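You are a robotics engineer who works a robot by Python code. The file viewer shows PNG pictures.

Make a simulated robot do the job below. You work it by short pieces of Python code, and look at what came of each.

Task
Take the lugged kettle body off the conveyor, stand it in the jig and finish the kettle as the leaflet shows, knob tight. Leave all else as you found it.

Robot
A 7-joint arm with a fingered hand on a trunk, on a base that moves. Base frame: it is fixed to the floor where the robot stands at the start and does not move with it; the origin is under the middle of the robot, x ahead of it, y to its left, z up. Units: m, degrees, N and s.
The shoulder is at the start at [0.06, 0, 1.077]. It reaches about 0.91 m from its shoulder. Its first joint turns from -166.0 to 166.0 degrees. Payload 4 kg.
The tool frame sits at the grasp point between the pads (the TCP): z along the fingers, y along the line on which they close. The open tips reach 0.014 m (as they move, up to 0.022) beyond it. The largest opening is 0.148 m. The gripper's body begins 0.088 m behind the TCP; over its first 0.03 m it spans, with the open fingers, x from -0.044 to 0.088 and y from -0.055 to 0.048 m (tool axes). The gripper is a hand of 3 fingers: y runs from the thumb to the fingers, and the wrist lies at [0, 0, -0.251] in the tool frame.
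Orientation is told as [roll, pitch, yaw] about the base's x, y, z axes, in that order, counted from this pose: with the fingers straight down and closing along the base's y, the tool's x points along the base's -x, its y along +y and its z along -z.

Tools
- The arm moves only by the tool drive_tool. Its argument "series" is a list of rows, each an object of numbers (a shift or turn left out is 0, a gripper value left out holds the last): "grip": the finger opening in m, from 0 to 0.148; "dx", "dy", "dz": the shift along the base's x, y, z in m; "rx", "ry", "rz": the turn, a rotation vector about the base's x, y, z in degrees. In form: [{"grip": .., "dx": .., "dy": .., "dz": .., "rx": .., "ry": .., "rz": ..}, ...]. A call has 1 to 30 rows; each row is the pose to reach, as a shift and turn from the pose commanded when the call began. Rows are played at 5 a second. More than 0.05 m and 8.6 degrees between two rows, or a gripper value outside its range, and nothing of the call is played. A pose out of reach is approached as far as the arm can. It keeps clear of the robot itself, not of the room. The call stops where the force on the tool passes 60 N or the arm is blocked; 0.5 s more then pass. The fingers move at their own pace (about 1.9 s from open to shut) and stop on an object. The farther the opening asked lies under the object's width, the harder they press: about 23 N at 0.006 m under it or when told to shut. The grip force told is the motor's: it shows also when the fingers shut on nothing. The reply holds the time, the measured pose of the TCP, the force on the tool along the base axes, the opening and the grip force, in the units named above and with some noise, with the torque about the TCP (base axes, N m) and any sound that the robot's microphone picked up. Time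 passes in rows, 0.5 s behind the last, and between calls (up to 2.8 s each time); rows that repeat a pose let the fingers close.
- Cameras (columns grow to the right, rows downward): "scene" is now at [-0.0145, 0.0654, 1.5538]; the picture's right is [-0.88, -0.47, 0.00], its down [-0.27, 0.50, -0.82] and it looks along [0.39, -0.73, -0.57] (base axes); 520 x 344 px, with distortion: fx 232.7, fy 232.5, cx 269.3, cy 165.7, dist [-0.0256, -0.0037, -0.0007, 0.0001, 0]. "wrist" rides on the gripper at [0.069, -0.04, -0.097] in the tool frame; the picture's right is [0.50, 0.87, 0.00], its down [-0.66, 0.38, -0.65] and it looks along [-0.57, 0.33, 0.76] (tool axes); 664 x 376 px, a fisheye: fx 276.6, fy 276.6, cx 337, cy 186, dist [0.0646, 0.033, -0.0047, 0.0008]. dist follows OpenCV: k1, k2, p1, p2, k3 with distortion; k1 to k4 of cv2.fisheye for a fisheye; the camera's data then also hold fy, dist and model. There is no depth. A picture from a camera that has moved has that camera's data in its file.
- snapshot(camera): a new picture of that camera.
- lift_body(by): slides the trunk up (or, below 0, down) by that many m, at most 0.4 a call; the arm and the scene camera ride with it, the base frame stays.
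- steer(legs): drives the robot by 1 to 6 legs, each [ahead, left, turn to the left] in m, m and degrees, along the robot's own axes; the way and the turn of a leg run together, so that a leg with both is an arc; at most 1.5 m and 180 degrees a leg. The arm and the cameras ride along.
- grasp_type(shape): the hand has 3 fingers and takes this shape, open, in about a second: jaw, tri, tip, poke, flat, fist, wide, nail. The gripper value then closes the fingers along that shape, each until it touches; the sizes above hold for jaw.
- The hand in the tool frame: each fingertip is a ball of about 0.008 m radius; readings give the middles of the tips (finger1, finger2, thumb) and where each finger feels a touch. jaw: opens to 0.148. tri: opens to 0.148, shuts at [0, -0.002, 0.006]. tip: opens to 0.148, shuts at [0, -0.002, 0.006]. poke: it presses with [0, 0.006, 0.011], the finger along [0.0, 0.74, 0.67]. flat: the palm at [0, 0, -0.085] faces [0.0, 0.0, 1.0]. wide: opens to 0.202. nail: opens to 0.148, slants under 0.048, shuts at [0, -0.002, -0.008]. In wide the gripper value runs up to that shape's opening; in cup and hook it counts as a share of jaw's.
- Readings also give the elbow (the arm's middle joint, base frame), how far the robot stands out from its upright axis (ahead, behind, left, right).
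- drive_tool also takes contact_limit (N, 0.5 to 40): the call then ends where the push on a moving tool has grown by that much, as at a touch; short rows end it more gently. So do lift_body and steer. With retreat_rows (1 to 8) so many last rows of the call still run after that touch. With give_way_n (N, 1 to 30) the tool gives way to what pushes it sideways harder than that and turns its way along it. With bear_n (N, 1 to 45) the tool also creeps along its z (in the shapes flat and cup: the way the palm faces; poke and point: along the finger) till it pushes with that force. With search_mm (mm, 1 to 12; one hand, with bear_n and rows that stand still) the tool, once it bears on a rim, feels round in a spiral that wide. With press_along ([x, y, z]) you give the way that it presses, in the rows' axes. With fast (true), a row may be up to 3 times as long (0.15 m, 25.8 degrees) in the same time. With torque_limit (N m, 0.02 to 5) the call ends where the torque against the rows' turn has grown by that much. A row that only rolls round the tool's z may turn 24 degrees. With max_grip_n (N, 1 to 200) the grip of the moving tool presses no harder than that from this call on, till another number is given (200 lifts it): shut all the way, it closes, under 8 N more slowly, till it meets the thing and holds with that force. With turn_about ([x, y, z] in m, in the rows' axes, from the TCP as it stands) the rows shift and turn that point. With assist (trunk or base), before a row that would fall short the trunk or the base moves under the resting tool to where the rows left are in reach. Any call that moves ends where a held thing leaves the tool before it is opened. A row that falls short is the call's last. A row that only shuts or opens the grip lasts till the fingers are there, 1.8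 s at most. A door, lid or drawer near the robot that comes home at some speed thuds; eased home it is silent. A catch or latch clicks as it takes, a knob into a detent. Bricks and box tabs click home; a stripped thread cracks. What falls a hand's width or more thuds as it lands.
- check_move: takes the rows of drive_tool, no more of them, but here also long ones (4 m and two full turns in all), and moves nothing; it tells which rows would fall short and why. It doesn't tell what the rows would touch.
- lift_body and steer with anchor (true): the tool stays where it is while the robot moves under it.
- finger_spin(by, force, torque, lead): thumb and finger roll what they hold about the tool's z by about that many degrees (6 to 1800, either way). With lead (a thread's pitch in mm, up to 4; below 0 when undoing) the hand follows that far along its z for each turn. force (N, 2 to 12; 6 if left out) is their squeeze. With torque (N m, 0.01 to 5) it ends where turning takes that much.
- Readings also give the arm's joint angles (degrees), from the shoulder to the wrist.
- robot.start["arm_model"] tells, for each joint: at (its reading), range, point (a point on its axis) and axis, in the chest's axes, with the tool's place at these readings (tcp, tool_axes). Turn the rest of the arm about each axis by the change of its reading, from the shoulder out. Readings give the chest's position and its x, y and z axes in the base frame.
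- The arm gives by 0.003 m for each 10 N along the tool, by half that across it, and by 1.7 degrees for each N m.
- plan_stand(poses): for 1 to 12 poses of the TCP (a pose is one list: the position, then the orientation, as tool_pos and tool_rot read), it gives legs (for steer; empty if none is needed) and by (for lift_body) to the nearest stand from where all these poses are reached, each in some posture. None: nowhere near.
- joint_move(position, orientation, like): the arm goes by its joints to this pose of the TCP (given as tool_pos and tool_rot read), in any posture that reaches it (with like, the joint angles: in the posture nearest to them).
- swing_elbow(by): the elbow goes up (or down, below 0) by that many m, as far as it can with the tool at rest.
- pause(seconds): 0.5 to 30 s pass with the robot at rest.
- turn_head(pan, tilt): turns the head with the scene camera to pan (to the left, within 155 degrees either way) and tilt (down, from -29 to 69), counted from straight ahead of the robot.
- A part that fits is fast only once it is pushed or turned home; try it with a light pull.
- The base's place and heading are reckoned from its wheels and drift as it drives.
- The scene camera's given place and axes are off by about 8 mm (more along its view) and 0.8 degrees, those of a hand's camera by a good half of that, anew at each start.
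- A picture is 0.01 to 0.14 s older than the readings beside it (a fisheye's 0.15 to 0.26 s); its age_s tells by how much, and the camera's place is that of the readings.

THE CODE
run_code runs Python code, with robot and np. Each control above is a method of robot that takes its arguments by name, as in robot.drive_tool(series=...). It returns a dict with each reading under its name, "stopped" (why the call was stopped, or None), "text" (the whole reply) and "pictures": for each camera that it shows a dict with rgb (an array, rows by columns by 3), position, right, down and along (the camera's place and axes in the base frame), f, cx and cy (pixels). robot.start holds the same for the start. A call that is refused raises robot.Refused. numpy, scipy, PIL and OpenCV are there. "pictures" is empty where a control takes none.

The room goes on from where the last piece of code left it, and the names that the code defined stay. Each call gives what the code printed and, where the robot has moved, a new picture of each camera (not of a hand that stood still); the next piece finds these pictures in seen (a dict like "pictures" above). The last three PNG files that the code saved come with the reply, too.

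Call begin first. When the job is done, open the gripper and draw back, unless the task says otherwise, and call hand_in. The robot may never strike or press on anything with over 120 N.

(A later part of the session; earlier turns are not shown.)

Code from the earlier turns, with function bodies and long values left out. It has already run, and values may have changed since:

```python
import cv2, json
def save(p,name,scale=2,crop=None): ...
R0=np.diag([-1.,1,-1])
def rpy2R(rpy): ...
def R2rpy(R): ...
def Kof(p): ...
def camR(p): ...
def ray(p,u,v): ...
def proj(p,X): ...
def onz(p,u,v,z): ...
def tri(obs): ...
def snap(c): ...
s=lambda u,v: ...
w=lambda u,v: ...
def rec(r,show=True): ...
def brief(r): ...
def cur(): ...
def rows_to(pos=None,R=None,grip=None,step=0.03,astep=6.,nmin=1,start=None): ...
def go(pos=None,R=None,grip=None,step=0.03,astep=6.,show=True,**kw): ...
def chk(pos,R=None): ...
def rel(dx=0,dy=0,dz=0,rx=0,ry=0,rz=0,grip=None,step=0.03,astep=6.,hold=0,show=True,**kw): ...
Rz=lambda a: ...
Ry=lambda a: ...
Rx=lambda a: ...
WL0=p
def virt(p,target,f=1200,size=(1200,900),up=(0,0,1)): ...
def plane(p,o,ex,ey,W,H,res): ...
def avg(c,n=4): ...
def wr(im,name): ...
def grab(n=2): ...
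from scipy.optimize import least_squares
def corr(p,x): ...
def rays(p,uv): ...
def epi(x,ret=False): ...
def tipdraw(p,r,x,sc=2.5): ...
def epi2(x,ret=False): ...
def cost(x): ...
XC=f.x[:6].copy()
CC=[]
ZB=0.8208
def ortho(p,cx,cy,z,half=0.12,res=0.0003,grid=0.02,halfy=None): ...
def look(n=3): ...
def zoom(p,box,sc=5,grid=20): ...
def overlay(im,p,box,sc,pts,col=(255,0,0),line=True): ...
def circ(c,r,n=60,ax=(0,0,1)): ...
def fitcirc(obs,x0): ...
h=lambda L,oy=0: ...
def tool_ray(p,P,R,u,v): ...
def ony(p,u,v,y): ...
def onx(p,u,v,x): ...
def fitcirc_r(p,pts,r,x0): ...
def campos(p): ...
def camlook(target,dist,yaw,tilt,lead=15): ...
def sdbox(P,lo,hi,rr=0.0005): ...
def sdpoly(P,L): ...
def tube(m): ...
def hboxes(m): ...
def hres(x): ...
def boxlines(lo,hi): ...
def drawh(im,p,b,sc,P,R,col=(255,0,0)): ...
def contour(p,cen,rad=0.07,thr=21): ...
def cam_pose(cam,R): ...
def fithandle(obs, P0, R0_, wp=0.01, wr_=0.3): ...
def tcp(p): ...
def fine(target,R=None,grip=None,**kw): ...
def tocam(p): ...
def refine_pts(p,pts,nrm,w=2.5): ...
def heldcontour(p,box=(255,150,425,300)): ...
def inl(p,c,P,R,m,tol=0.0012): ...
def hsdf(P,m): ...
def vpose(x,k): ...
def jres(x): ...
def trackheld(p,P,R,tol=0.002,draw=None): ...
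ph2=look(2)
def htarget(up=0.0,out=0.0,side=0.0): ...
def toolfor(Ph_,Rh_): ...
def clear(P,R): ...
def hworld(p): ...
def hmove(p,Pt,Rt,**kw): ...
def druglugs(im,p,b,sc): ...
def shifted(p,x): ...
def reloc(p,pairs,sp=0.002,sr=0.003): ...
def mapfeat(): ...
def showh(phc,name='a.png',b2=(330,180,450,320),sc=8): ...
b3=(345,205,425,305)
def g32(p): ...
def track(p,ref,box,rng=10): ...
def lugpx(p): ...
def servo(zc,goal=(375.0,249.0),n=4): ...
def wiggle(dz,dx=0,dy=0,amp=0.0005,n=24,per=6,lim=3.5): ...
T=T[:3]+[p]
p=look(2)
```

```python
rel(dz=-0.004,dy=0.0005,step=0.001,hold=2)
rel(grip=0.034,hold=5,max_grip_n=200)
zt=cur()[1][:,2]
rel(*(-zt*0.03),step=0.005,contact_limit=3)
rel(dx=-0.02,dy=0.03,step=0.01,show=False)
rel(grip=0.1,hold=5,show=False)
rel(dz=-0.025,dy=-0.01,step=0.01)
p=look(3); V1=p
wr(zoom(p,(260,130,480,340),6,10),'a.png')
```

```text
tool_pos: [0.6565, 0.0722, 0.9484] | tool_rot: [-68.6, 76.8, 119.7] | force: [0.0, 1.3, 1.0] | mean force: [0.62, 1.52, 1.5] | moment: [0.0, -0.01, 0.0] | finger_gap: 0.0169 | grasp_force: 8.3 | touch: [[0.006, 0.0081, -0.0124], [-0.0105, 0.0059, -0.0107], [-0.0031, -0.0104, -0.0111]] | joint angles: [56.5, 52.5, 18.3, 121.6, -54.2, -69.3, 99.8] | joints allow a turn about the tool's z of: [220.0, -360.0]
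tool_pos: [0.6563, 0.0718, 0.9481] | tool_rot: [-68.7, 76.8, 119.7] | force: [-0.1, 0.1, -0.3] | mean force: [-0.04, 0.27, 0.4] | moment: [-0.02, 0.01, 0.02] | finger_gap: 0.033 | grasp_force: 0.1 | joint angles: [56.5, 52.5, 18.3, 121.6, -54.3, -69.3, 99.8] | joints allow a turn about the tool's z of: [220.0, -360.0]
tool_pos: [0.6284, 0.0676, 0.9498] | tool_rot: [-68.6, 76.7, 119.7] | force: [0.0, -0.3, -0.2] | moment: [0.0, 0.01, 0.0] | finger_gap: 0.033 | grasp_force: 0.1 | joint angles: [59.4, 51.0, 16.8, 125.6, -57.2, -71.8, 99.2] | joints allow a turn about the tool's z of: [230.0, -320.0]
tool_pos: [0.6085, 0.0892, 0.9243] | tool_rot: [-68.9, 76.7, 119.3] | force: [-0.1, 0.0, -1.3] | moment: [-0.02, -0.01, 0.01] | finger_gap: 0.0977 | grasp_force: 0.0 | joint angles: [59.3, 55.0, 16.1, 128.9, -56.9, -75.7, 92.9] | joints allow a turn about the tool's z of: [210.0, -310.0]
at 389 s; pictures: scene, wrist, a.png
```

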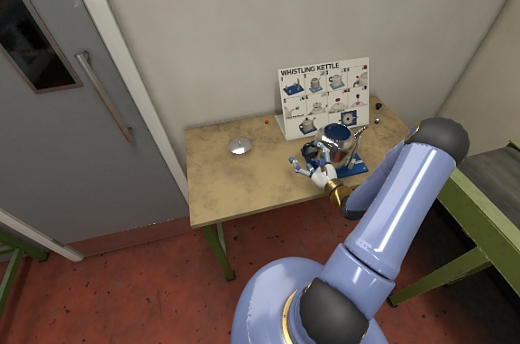

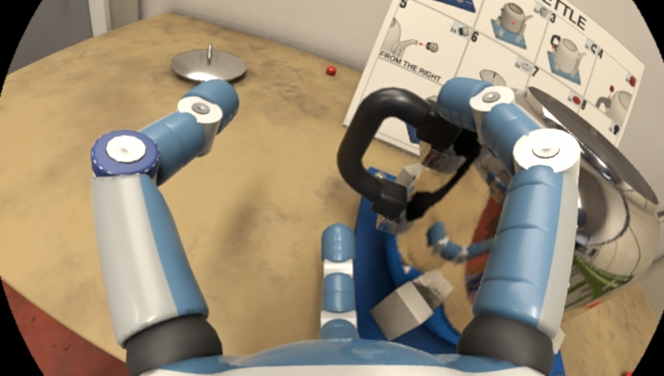

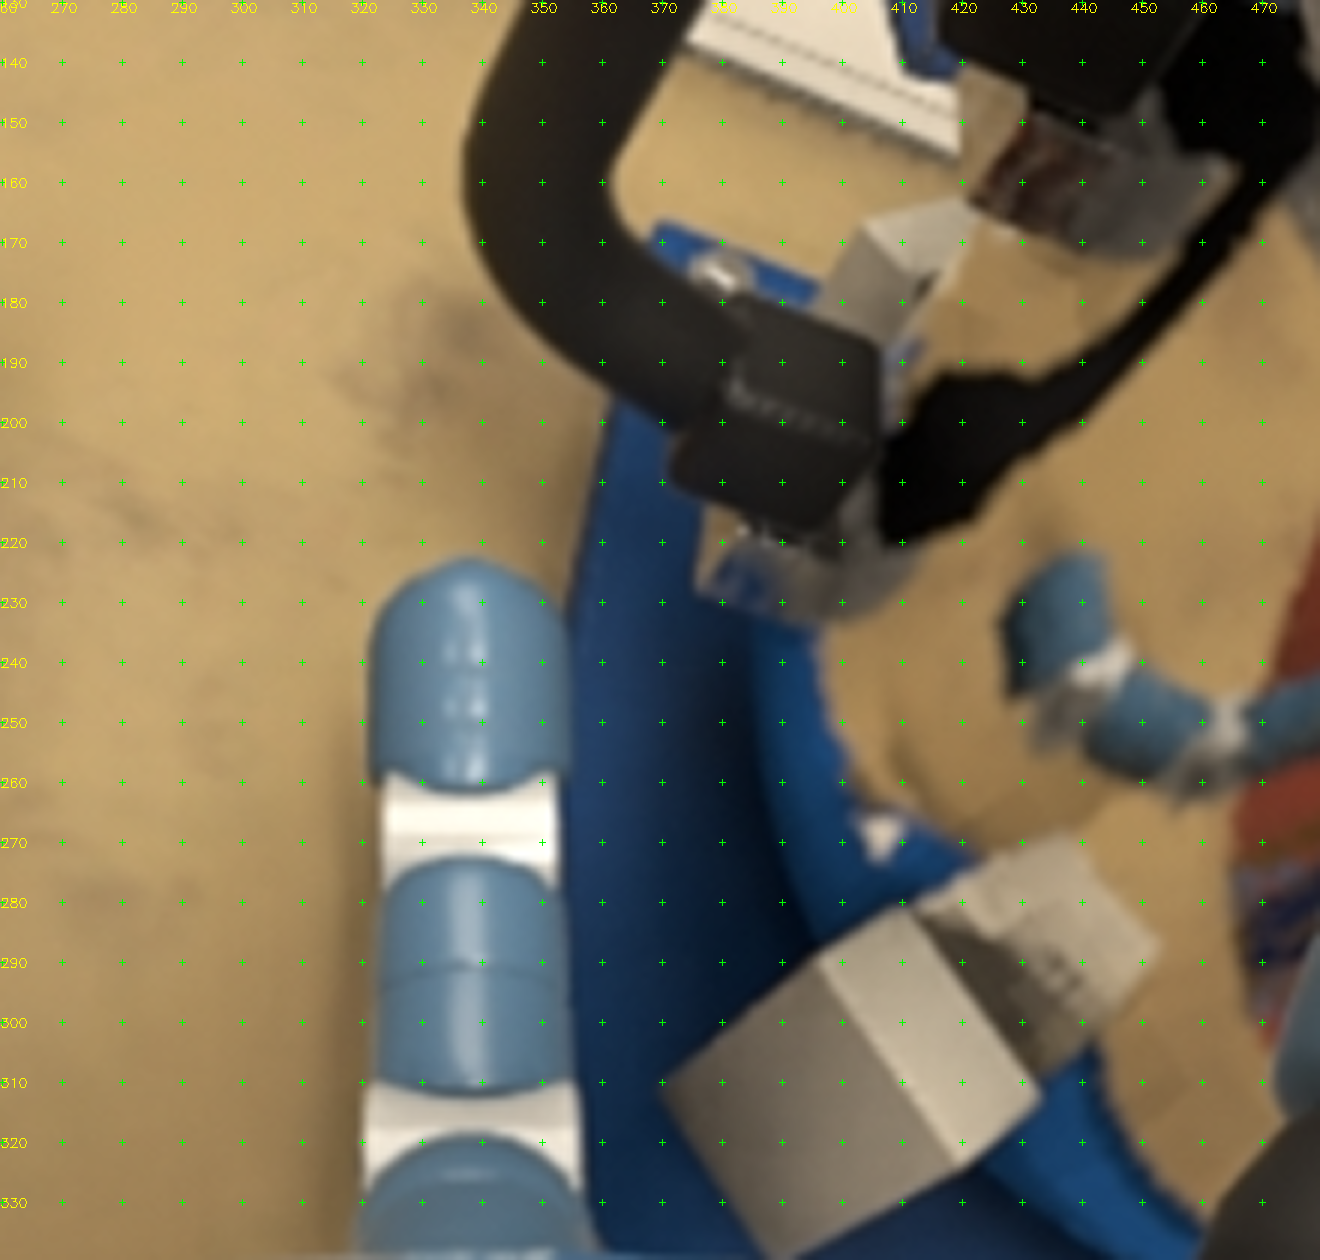

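```python
rel(dx=-0.03,dy=0.02,dz=0.015,step=0.01,show=False)
Rv=np.c_[[0,0.866,0.5],[0,-0.5,0.866],[1,0,0]]; print(np.linalg.det(Rv), Rv@[0.866,-0.5,0])
go([0.585,0.095,0.938],Rv,step=0.01,astep=5)
V2=look(4)
Rk_=Rz(-2)
def sideview(p,o,W=0.09,Hh=0.13,res=0.00012):
    im=plane(p,o,[0,-1,0],[0,0,-1],int(W/res),int(Hh/res),res).copy()
    for z in np.arange(np.ceil((o[2]-Hh)*100),o[2]*100)/100:
        v=int((o[2]-z)/res); cv2.putText(im,'%.2f'%z,(0,v+4),0,0.45,(255,255,0),1)
        for y in np.arange(np.ceil((o[1]-W)*100),o[1]*100)/100: 
            u=int((o[1]-y)/res); cv2.drawMarker(im,(u,v),(0,255,0),cv2.MARKER_CROSS,7,1); cv2.putText(im,'%.2f'%y,(u-14,12),0,0.45,(255,255,0),1)
    return im
im=sideview(V2,[0.638,0.10,0.98]); im2=(255*(im/255.)**0.55).astype(np.uint8); wr(np.hstack([im,im2]),'a.png')
```

```text
0.999956 [0.       0.999956 0.      ]
tool_pos: [0.5856, 0.0945, 0.9373] | tool_rot: [90.1, 29.7, -89.8] | force: [0.2, 0.8, 0.3] | moment: [-0.01, -0.01, 0.0] | finger_gap: 0.0977 | grasp_force: 0.1 | joint angles: [45.8, 54.6, 4.9, 136.9, -43.2, -95.7, 19.0] | joints allow a turn about the tool's z of: [240.0, -220.0]
at 394 s; pictures: scene, wrist, a.png
```

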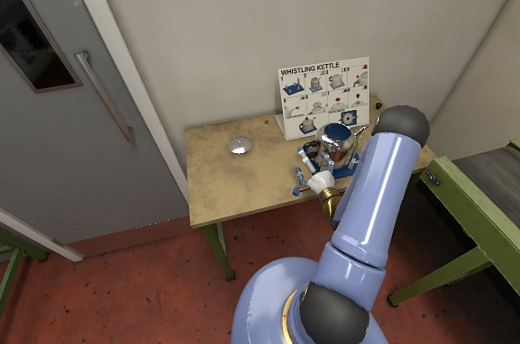

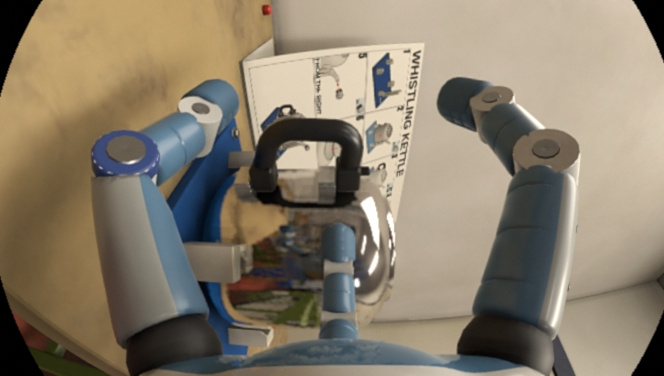

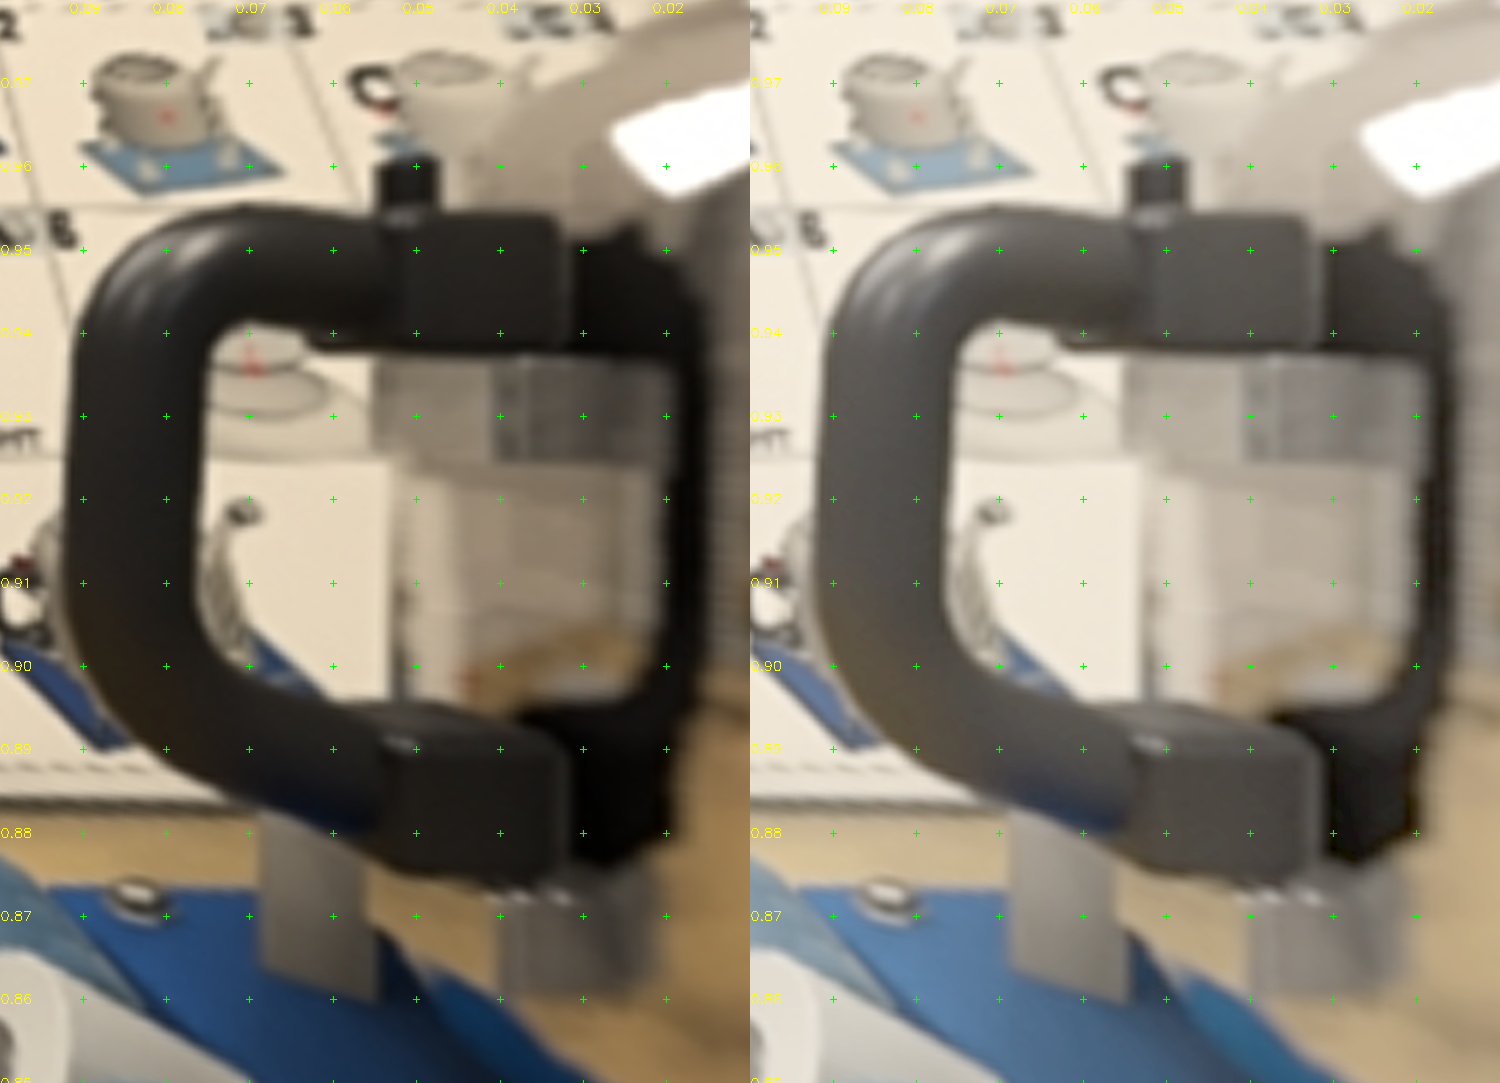

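```python
go([0.57,0.17,1.0],Rv,step=0.02,show=False)
Rm=Ry(-40)@Rz(-120)@R0
go([0.60,0.22,1.02],Rm,show=False)
go([0.68,0.20,0.98],Rz(-60)@R0,show=False)
go([0.74,0.20,0.95],Ry(-15)@Rz(-30)@R0)
rec(robot.grasp_type(shape='jaw'),False)
p=look(); V3=p
wr(zoom(p,(200,60,500,260),5),'a.png')
cap0=onz(V2,267.5,10,0.826); print(cap0, tri([(V1,331,70.5),(ph2,359.5,119),(V2,267.5,10)]))
for pose in ([0.955,0.17,0.82,0,0,-30],):
    print(robot.plan_stand(poses=[pose,[0.647,0.05,0.97,0,0,-30]]))
```

```text
tool_pos: [0.7403, 0.1989, 0.9488] | tool_rot: [7.2, -12.9, -30.6] | force: [0.6, 0.5, 1.0] | moment: [0.0, -0.03, -0.02] | finger_gap: 0.098 | grasp_force: 0.0 | joint angles: [-14.9, 47.0, -36.7, 78.7, -142.8, -50.6, 89.6] | joints allow a turn about the tool's z of: [90.0, -270.0]
[0.97793503 0.1292087  0.826     ] (array([0.9563, 0.1312, 0.8296]), [0.0012, 0.001, 0.0013])
{'stopped': None, 'text': 'legs: [[0.3, -0.075, 0.0]]\nby: 0.0', 'legs': [[0.3, -0.075, 0.0]], 'by': 0.0, 'pictures': {}}
at 403 s; pictures: scene, wrist, a.png
```

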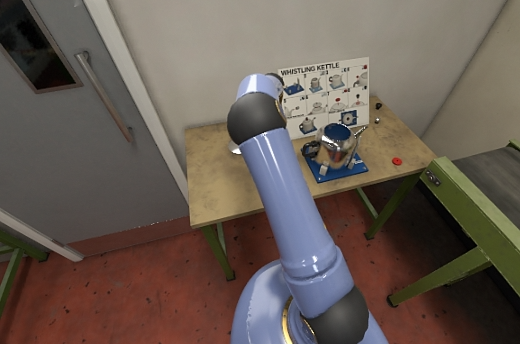

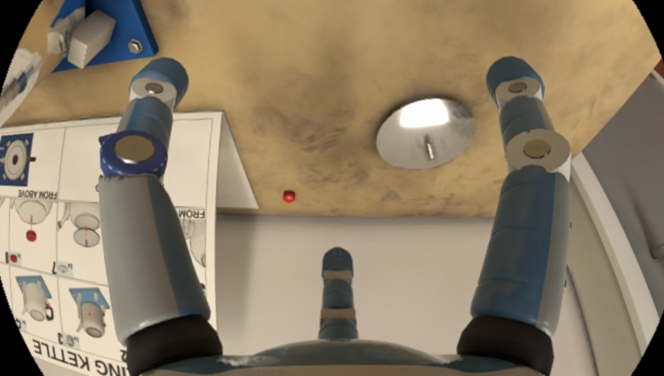

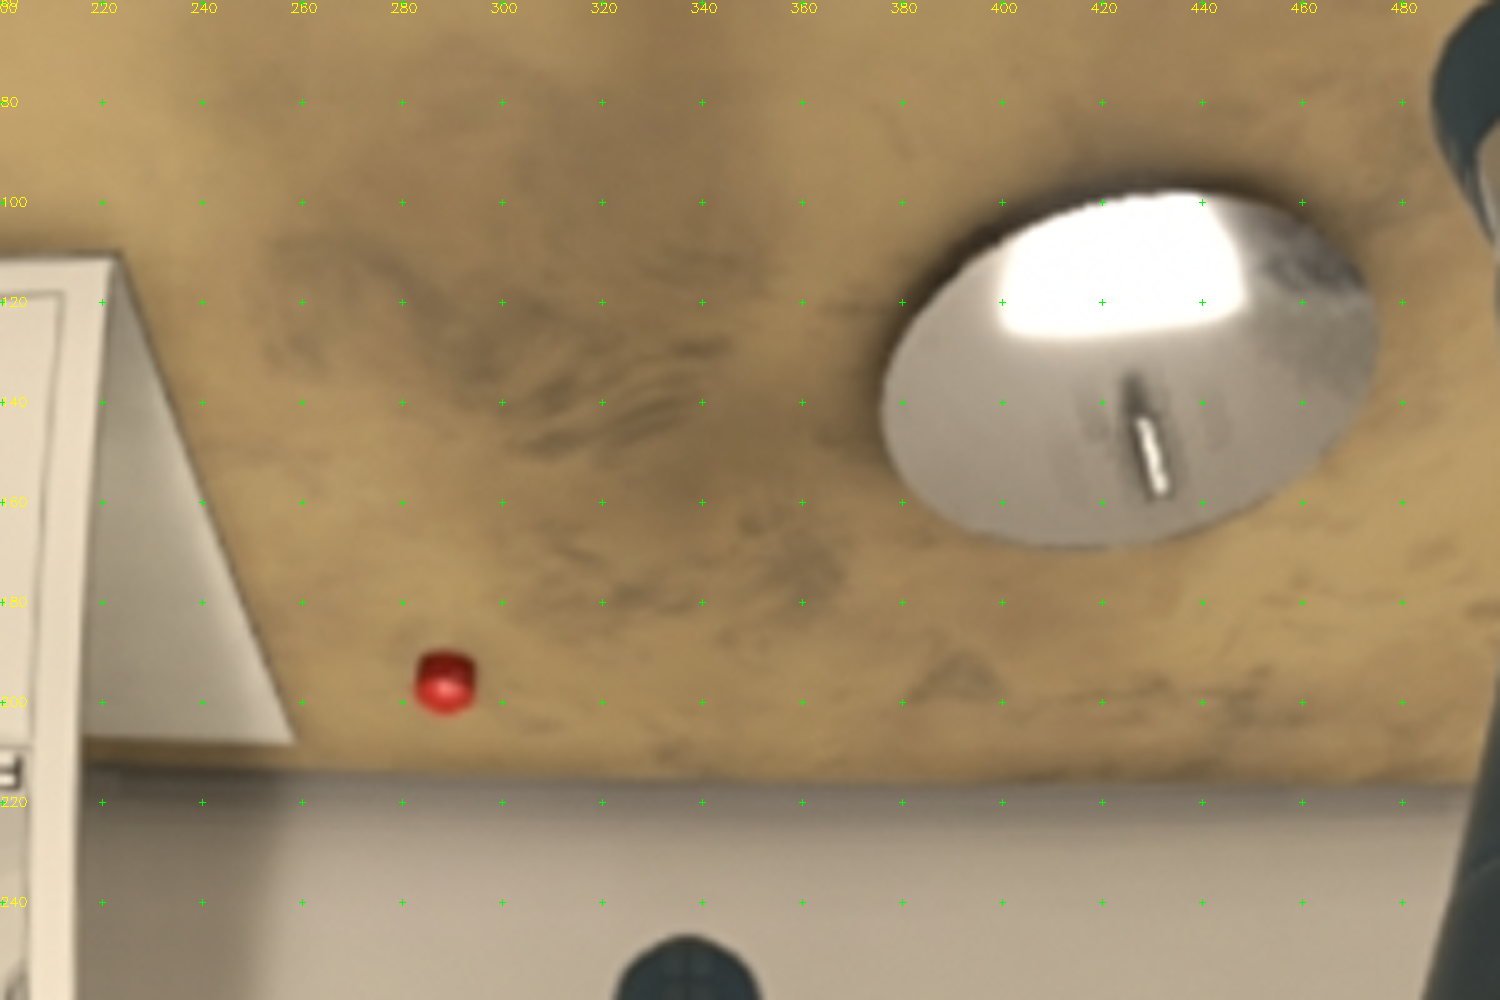

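```python
go([0.62,0.30,1.10],Rz(-30)@R0,show=False)
r=rec(robot.joint_move(position=[0.60,0.40,1.10],orientation=[0,0,90],like=[-10,30,10,80,-5,70,-150]))
Rq=Rx(-45)@Rz(-120)@R0
chk([0.40,0.66,0.95],Rq)
```

```text
tool_pos: [0.5986, 0.4009, 1.1001] | tool_rot: [0.1, 0.3, 90.1] | force: [-0.2, -0.6, 0.0] | moment: [0.01, 0.0, -0.02] | finger_gap: 0.1475 | grasp_force: 0.0 | joint angles: [-6.2, 23.3, 13.5, 81.1, -5.7, 76.4, -160.1]
would fall short: row 4, 5, 6, 7, 8 (row 4: joint 6, 7 at its end (1 is at the shoulder); short by 0.014 m and 7.0 degrees; another posture of the arm reaches the last pose; with assist the robot looks for a place from which the rows are in reach)
fingertips at the last pose, as now bent (base frame): [[0.472, 0.683, 0.916], [0.401, 0.597, 1.004], [0.33, 0.684, 0.917]]
at 410 s; pictures: scene, wrist
```

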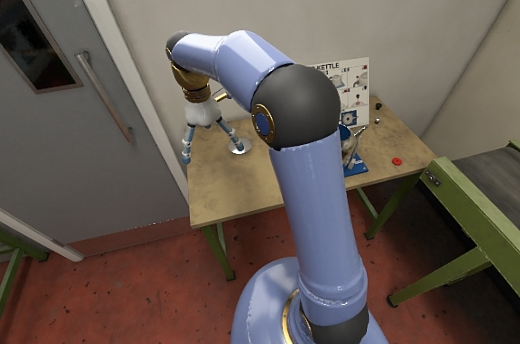

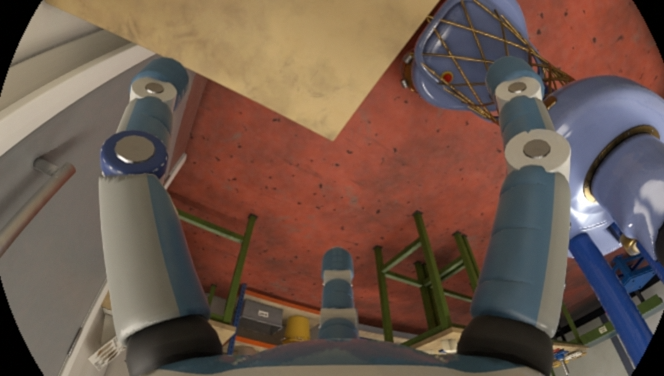

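```python
go([0.55,0.55,1.05],Rz(-20)@R0,show=False)
go([0.40,0.68,0.98],Rz(-150)@R0)
Q1=look()
go([0.62,0.42,0.98],Rz(-195)@R0)
Q2=look()
def gridline(im,p,sc,pts,col): 
    uv=(proj(p,pts)+.5)*sc; cv2.polylines(im,[uv.astype(np.int32)],False,col,1)
ims=[]
for p in(Q1,Q2):
    im=cv2.resize(p['rgb'],None,fx=2,fy=2,interpolation=cv2.INTER_CUBIC)
    for z,col in((0.82,(255,0,0)),(0.92,(0,255,0))):
        for r_ in(0.2,):
            gridline(im,p,2,circ([0.07,0.267,z],r_),col)
    ims.append(im)
wr(np.vstack(ims),'a.png')
```

```text
tool_pos: [0.4011, 0.6805, 0.9785] | tool_rot: [-0.1, -0.5, -149.9] | force: [-0.2, 0.4, -0.7] | moment: [0.0, 0.02, 0.02] | finger_gap: 0.1475 | grasp_force: 0.1 | joint angles: [-73.0, 31.6, -22.4, 92.3, 13.7, 59.1, 106.3] | joints allow a turn about the tool's z of: [100.0, -330.0]
tool_pos: [0.6198, 0.4197, 0.9801] | tool_rot: [0.0, 0.1, 165.2] | force: [0.3, -1.0, 0.6] | moment: [0.0, 0.03, -0.01] | finger_gap: 0.1475 | grasp_force: 0.0 | joint angles: [-41.7, 37.4, -36.2, 87.5, 23.7, 62.9, 105.2] | joints allow a turn about the tool's z of: [90.0, -330.0]
at 423 s; pictures: scene, wrist, a.png
```

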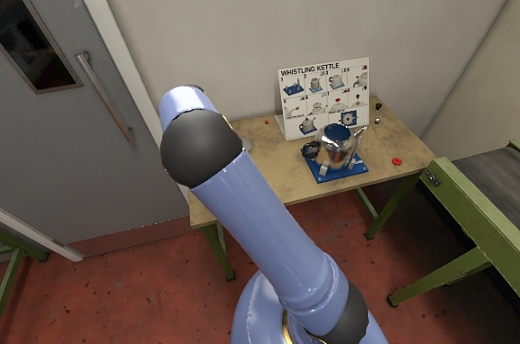

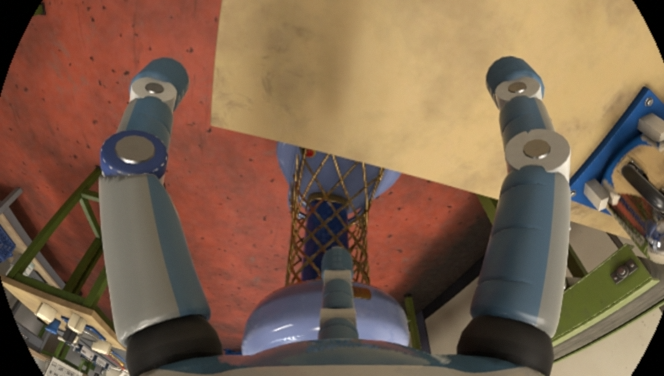

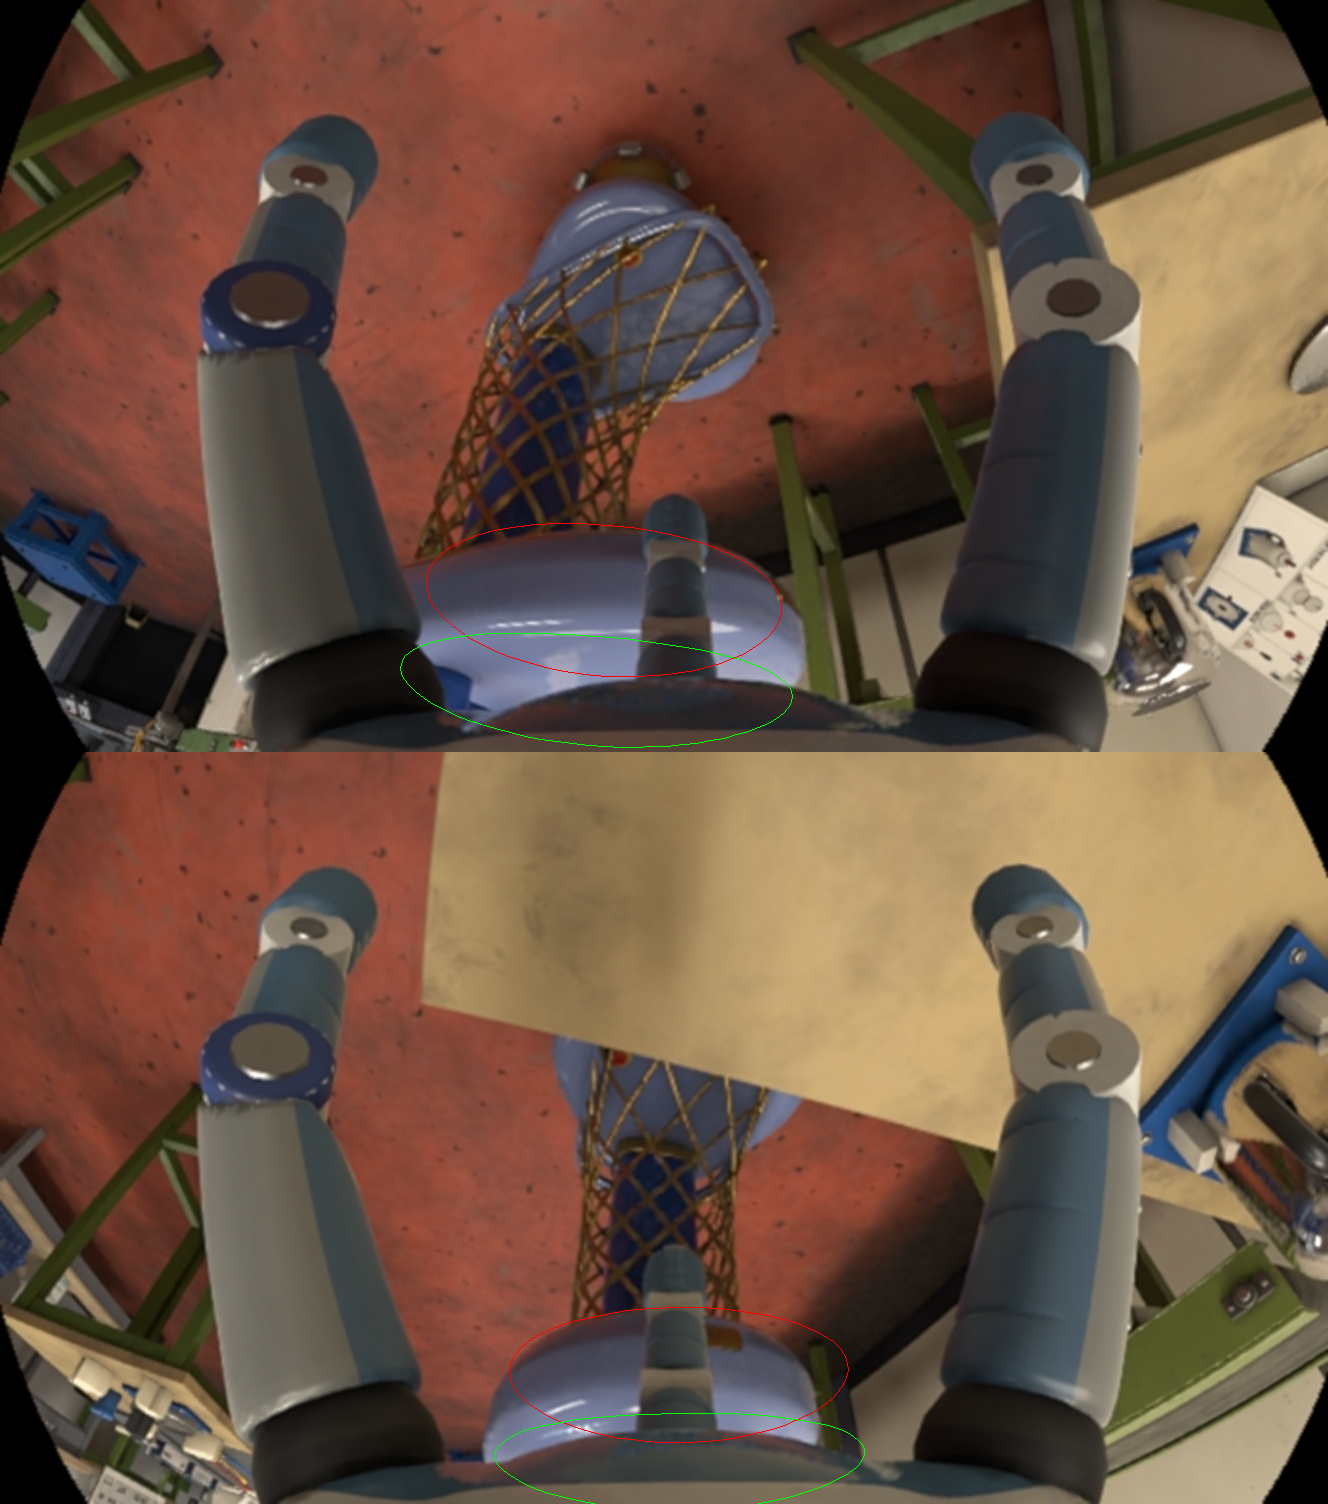

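```python
print('bench corner',onz(Q2,211.5,126,ZB),'edge',onz(Q2,495,197,ZB))
print('leg foot',onz(Q1,401,22,0.0))
print('leaf TL',tri([(V2,425.5,44),(CC[15],414.5,269.5),(corr(WL0,XC),470,197.5)]))
print('leaf TR',tri([(V1,645,65),(CC[15],174,263.5),(corr(WL0,XC),196.5,198)]))
print('stand corners',onz(V3,223.5,110,ZB),onz(V3,258,208,ZB),'bench back',onz(V3,300,214.5,ZB))
print('cap',tri([(V3,288.5,196),(V1,331,70.5),(V2,267.5,10)]))
print('whistle',tri([(CC[15],146,98),(CC[0],199,183),(CC[3],485.5,274),(CC[5],118,88)]))
print('knob',tri([(CC[15],142,133),(CC[0],182,221)]))
```

```text
bench corner [0.52307209 0.53672647 0.8208    ] edge [0.51048126 0.15702429 0.8208    ]
leg foot [0.56928376 0.50500885 0.        ]
leaf TL (array([0.9537, 0.0786, 1.0888]), [0.0011, 0.0017, 0.0012])
leaf TR (array([ 0.9417, -0.338 ,  1.0872]), [0.002, 0.0011, 0.0013])
stand corners [0.81282426 0.08544598 0.8208    ] [1.00654985 0.07589556 0.8208    ] bench back [1.02597027 0.13944121 0.8208    ]
cap (array([0.9579, 0.1312, 0.8293]), [0.0009, 0.0014, 0.0013])
whistle (array([ 0.7985, -0.3772,  0.8348]), [0.001, 0.0013, 0.0022, 0.0042])
knob (array([ 0.8857, -0.4428,  0.8443]), [0.0011, 0.0011])
at 423 s; pictures: none, as the robot has not moved
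```

```python
go([0.52,0.36,1.08],Rz(-100)@R0,show=False)
go([0.50,0.32,1.10],Rz(-30)@R0)
rec(robot.lift_body(by=0.05),False)
r=rec(robot.steer(legs=[[0.0,-0.087,0],[0.20,0,0]])); print(r['robot x, y, heading'],r['stands out'],r['chest position'])
rec(robot.turn_head(pan=-10,tilt=55),False)
```

```text
tool_pos: [0.5006, 0.3207, 1.1002] | tool_rot: [0.1, -0.1, -29.9] | force: [-0.2, -0.3, -0.2] | moment: [0.02, 0.01, 0.0] | finger_gap: 0.1475 | grasp_force: 0.1 | joint angles: [-26.1, 3.5, -18.7, 107.5, 1.1, 69.0, -52.9] | joints allow a turn about the tool's z of: [220.0, -120.0]
tool_pos: [0.6955, 0.2362, 1.1495] | tool_rot: [0.1, -0.2, -30.1] | force: [0.0, -0.3, -0.7] | moment: [0.04, -0.02, 0.0] | finger_gap: 0.1475 | grasp_force: 0.1 | joint angles: [-31.3, 3.6, -24.1, 107.2, 1.5, 69.3, -53.1]
[0.2642, 0.1848, 0.1] [0.52, 0.32, 0.318, 0.265] [0.2664, 0.1819, 1.1466]
at 434 s; pictures: scene, wrist
```

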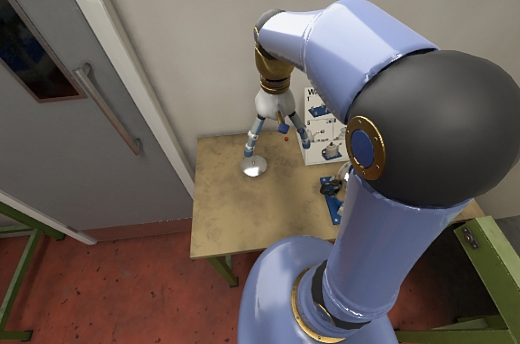

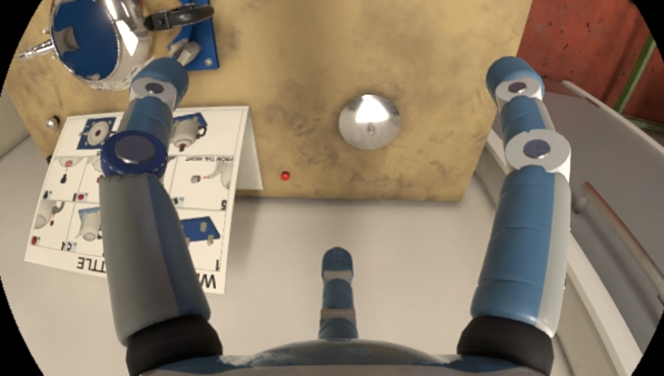

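```python
rec(robot.grasp_type(shape='nail'),False)
go([0.80,0.22,1.02],Rz(-60)@R0,grip=0.06,show=False)
go([0.885,0.175,0.87],Ry(-8)@Rz(-50)@R0,step=0.02)
C1=look()
Rc_=Rx(-4)@Rz(-90)@R0
chk([0.955,0.135,0.83],Rc_)
go([0.935,0.16,0.875],Rx(-4)@Rz(-110)@R0,step=0.02,grip=0.06)
C2=look()
ims=[]
for p in(C1,C2):
    u,v=proj(p,[0.958,0.131,0.828])[0].astype(int); ims.append(zoom(p,(u-40,v-40,u+40,v+40),10,10))
wr(np.hstack(ims),'a.png')
```

```text
tool_pos: [0.8829, 0.1746, 0.8667] | tool_rot: [6.3, -5.7, -50.3] | force: [0.4, 0.2, 0.2] | moment: [0.0, 0.02, 0.02] | finger_gap: 0.0588 | grasp_force: 0.1 | joint angles: [-10.5, 51.0, -16.4, 89.6, 22.3, 33.9, -56.8] | joints allow a turn about the tool's z of: [260.0, -170.0]
every row is in reach
fingertips at the last pose, as now bent (base frame): [[0.975, 0.168, 0.832], [0.975, 0.103, 0.836], [0.918, 0.135, 0.834]]
tool_pos: [0.9356, 0.1616, 0.8785] | tool_rot: [1.6, -3.8, -110.1] | force: [-0.4, -0.2, 0.0] | moment: [0.02, -0.03, 0.0] | finger_gap: 0.0588 | grasp_force: 0.1 | joint angles: [-15.8, 66.9, -34.4, 60.2, 31.5, 61.0, 4.3] | joints allow a turn about the tool's z of: [180.0, -210.0]
at 443 s; pictures: scene, wrist, a.png
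```

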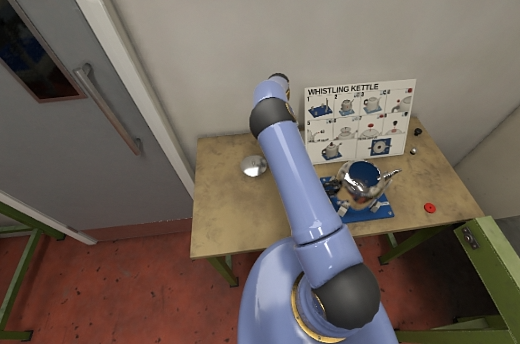

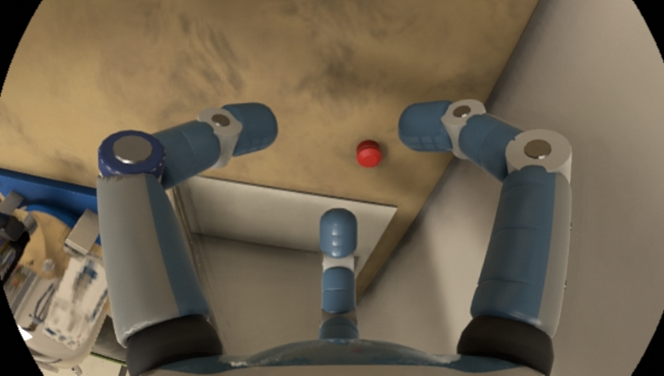

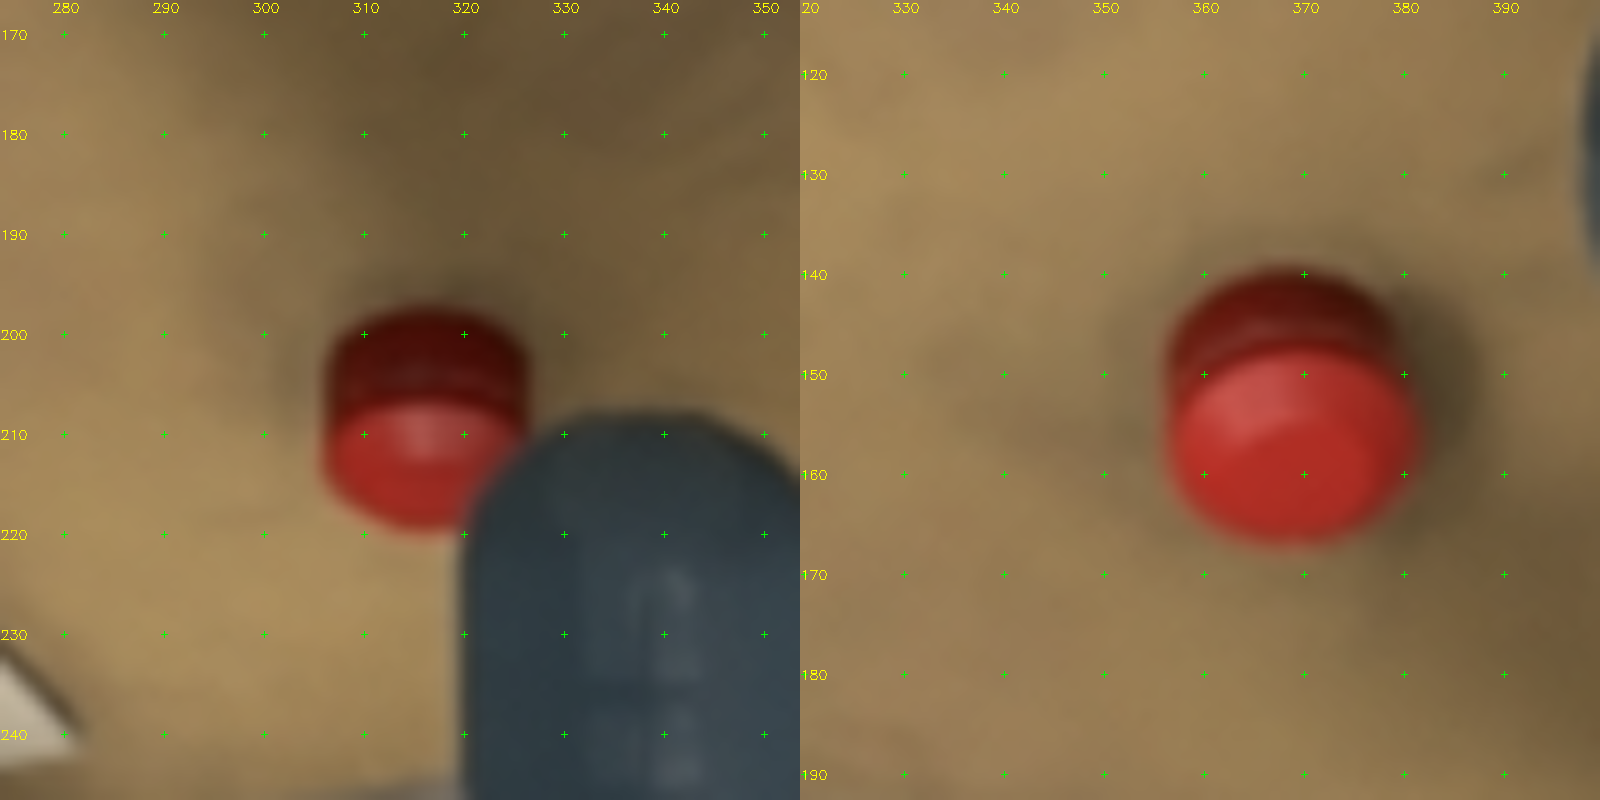

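```python
def redcontour(p,near,thr=None,rad=45):
    f=p['rgb'].astype(np.float32); g=(f[...,0]-1.0*f[...,1])/(f[...,0]+f[...,1]+8); g=cv2.GaussianBlur(cv2.resize(g,None,fx=4,fy=4,interpolation=cv2.INTER_CUBIC),(0,0),1.5)
    mk=np.zeros(g.shape,np.uint8); cv2.circle(mk,(int(near[0]*4),int(near[1]*4)),rad*4,1,-1)
    bw=((g>(thr or 0.33))&(mk>0)).astype(np.uint8)
    c=max(cv2.findContours(bw,cv2.RETR_EXTERNAL,cv2.CHAIN_APPROX_NONE)[0],key=cv2.contourArea)[:,0]
    return ((c+.5)/4-.5)[::4]
def hullres(p,rings,pts):
    uv=proj(p,np.vstack(rings)).astype(np.float32); hl=cv2.convexHull(uv)
    return np.array([cv2.pointPolygonTest(hl,(float(a),float(b_)),True) for a,b_ in pts])
def revol(c,prof,ax=(0,0,1)):
    ax=np.array(ax,float);ax/=np.linalg.norm(ax); return [circ(np.array(c)+ax*h_,r_,48,ax) for r_,h_ in prof]
cs=[redcontour(p,proj(p,[0.958,0.131,0.828])[0]) for p in(C1,C2)]
cs[0]=cs[0][~((cs[0][:,0]>319)&(cs[0][:,1]>208))]
def cres(x):
    prof=[(x[2],0),(x[2],x[3]),(x[2]*0.55,x[3]+x[4])]
    return np.r_[hullres(C1,revol([x[0]+x[5],x[1]+x[6],ZB],prof),cs[0]),hullres(C2,revol([x[0],x[1],ZB],prof),cs[1]),x[5:7]/0.003]
f=least_squares(cres,[0.958,0.131,0.007,0.01,0.002,0,0],diff_step=None,x_scale=0.001,jac=lambda x:np.array([(cres(x+np.eye(7)[i]*5e-5)-cres(x-np.eye(7)[i]*5e-5))/1e-4 for i in range(7)]).T)
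print(f.x.round(4),np.std(f.fun)); CAP=f.x.copy()
print(onz(C2,397,207,ZB+0.002))
```

```text
[ 9.63900e-01  1.30800e-01  6.40000e-03 -1.40000e-03  1.00211e+01
 -1.30000e-03 -5.00000e-04] 2.8977546986496425
[1.00285326 0.07681617 0.8228    ]
at 443 s; pictures: none, as the robot has not moved
```

```python
def lsq(fn,x0,lo=None,hi=None,h=5e-5,**kw):
    n=len(x0); E=np.eye(n)*h
    return least_squares(fn,x0,bounds=(-np.inf if lo is None else lo,np.inf if hi is None else hi),x_scale=0.001,jac=lambda x:np.array([(fn(x+E[i])-fn(x-E[i]))/(2*E[i,i]) for i in range(n)]).T,**kw)
t0=tri([(C1,316,208.5),(C2,368.5,153)]); print(t0)
x0=np.r_[t0[0][:2],0.0075,0.01,0.002,0,0]
f=lsq(cres,x0,x0-[.01,.01,.003,.005,.0019,.003,.003],x0+[.01,.01,.003,.005,.003,.003,.003]); print(f.x.round(4),np.std(f.fun)); CAP=f.x.copy()
ims=[]
for k,p in enumerate((C1,C2)):
    u,v=cs[k].mean(0).astype(int); b_=(u-30,v-30,u+30,v+30); im=zoom(p,b_,12,10)
    for q in cs[k]: cv2.circle(im,tuple(((q-b_[:2]+.5)*12).astype(int)),2,(0,255,0),-1)
    for rg in revol([*(CAP[:2]+(CAP[5:7] if k==0 else 0)),ZB],[(CAP[2],0),(CAP[2],CAP[3]),(CAP[2]*.55,CAP[3]+CAP[4])]): overlay(im,p,b_,12,rg,(0,255,255))
    ims.append(im)
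wr(np.hstack(ims),'a.png')
```

```text
(array([0.9639, 0.1296, 0.8244]), [0.0001, 0.0001])
[ 9.637e-01  1.298e-01  8.000e-03  9.200e-03  2.000e-03 -7.000e-04
  7.000e-04] 0.3182412069895423
at 443 s; pictures: a.png
```

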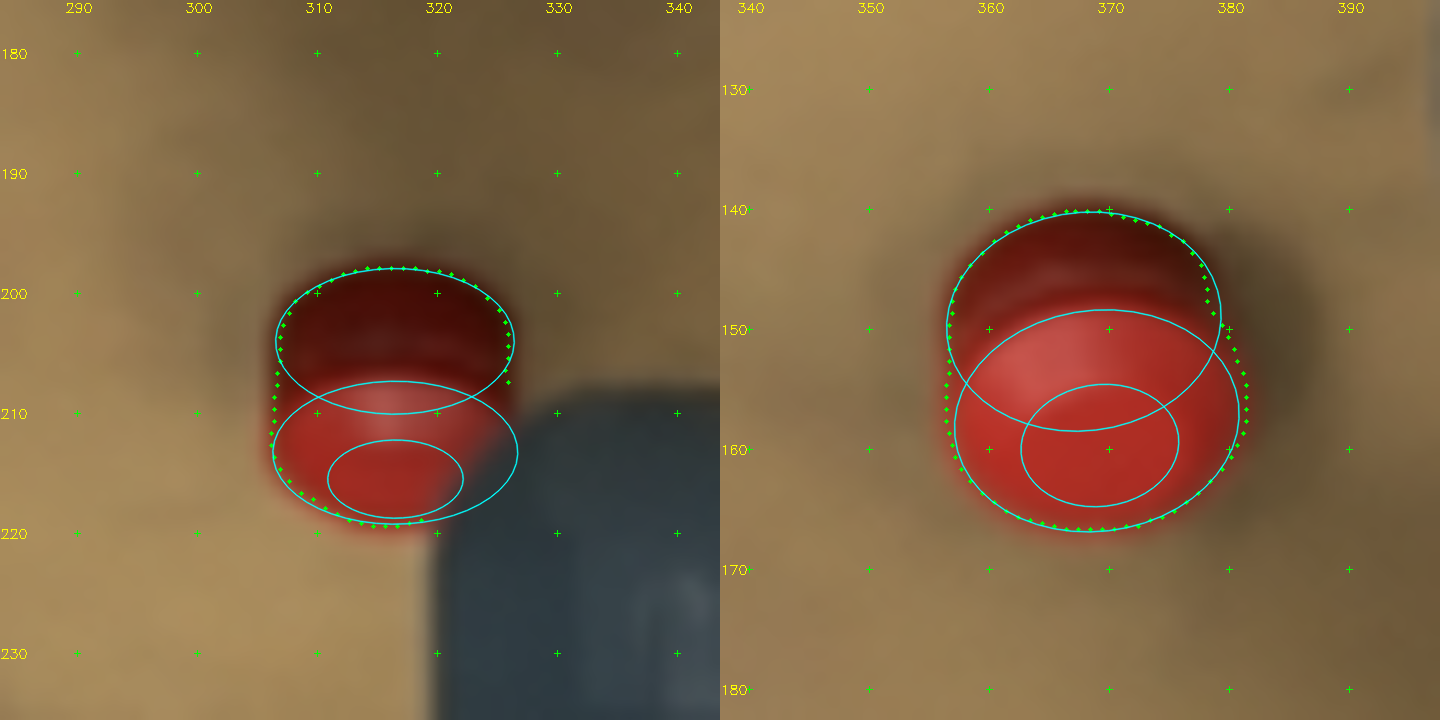

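```python
Rc_=Rx(-2)@Rz(-90)@R0
capc=np.array([0.9635,0.130])
go([0.955,0.14,0.86],Rc_,grip=0.032,step=0.008,astep=4,contact_limit=4)
fine([capc[0],capc[1],0.84],Rc_,step=0.004,contact_limit=3,hold=1)
C3=look()
c3=redcontour(C3,proj(C3,[*capc,0.828])[0])
b=(290,110,390,210); im=zoom(C3,b,9,10)
PROF=[(0.008,0),(0.008,0.0095),(0.0045,0.012)]
for rg in revol([*capc,ZB],PROF): overlay(im,C3,b,9,rg,(0,255,255))
wr(im,'a.png'); print(campos(C3))
S1=avg('scene',2); wr(zoom(S1,(220,50,360,190),7),'b.png')
```

```text
tool_pos: [0.9546, 0.1393, 0.8598] | tool_rot: [-0.2, -1.8, -89.8] | force: [1.1, 0.0, -0.2] | moment: [-0.03, 0.01, -0.01] | finger_gap: 0.0319 | grasp_force: 0.1 | joint angles: [-8.1, 72.0, -28.8, 49.3, 28.5, 64.3, -14.9] | joints allow a turn about the tool's z of: [200.0, -170.0]
tool_pos: [0.9632, 0.1296, 0.8397] | tool_rot: [-0.3, -1.8, -89.9] | force: [0.0, 0.6, -0.4] | moment: [-0.02, -0.04, 0.02] | finger_gap: 0.0319 | grasp_force: 0.1 | joint angles: [-5.8, 76.5, -28.4, 42.9, 28.5, 65.6, -14.1] | joints allow a turn about the tool's z of: [190.0, -170.0]
[0.96322904 0.12895315 0.83952136]
at 447 s; pictures: scene, wrist, a.png, b.png
```

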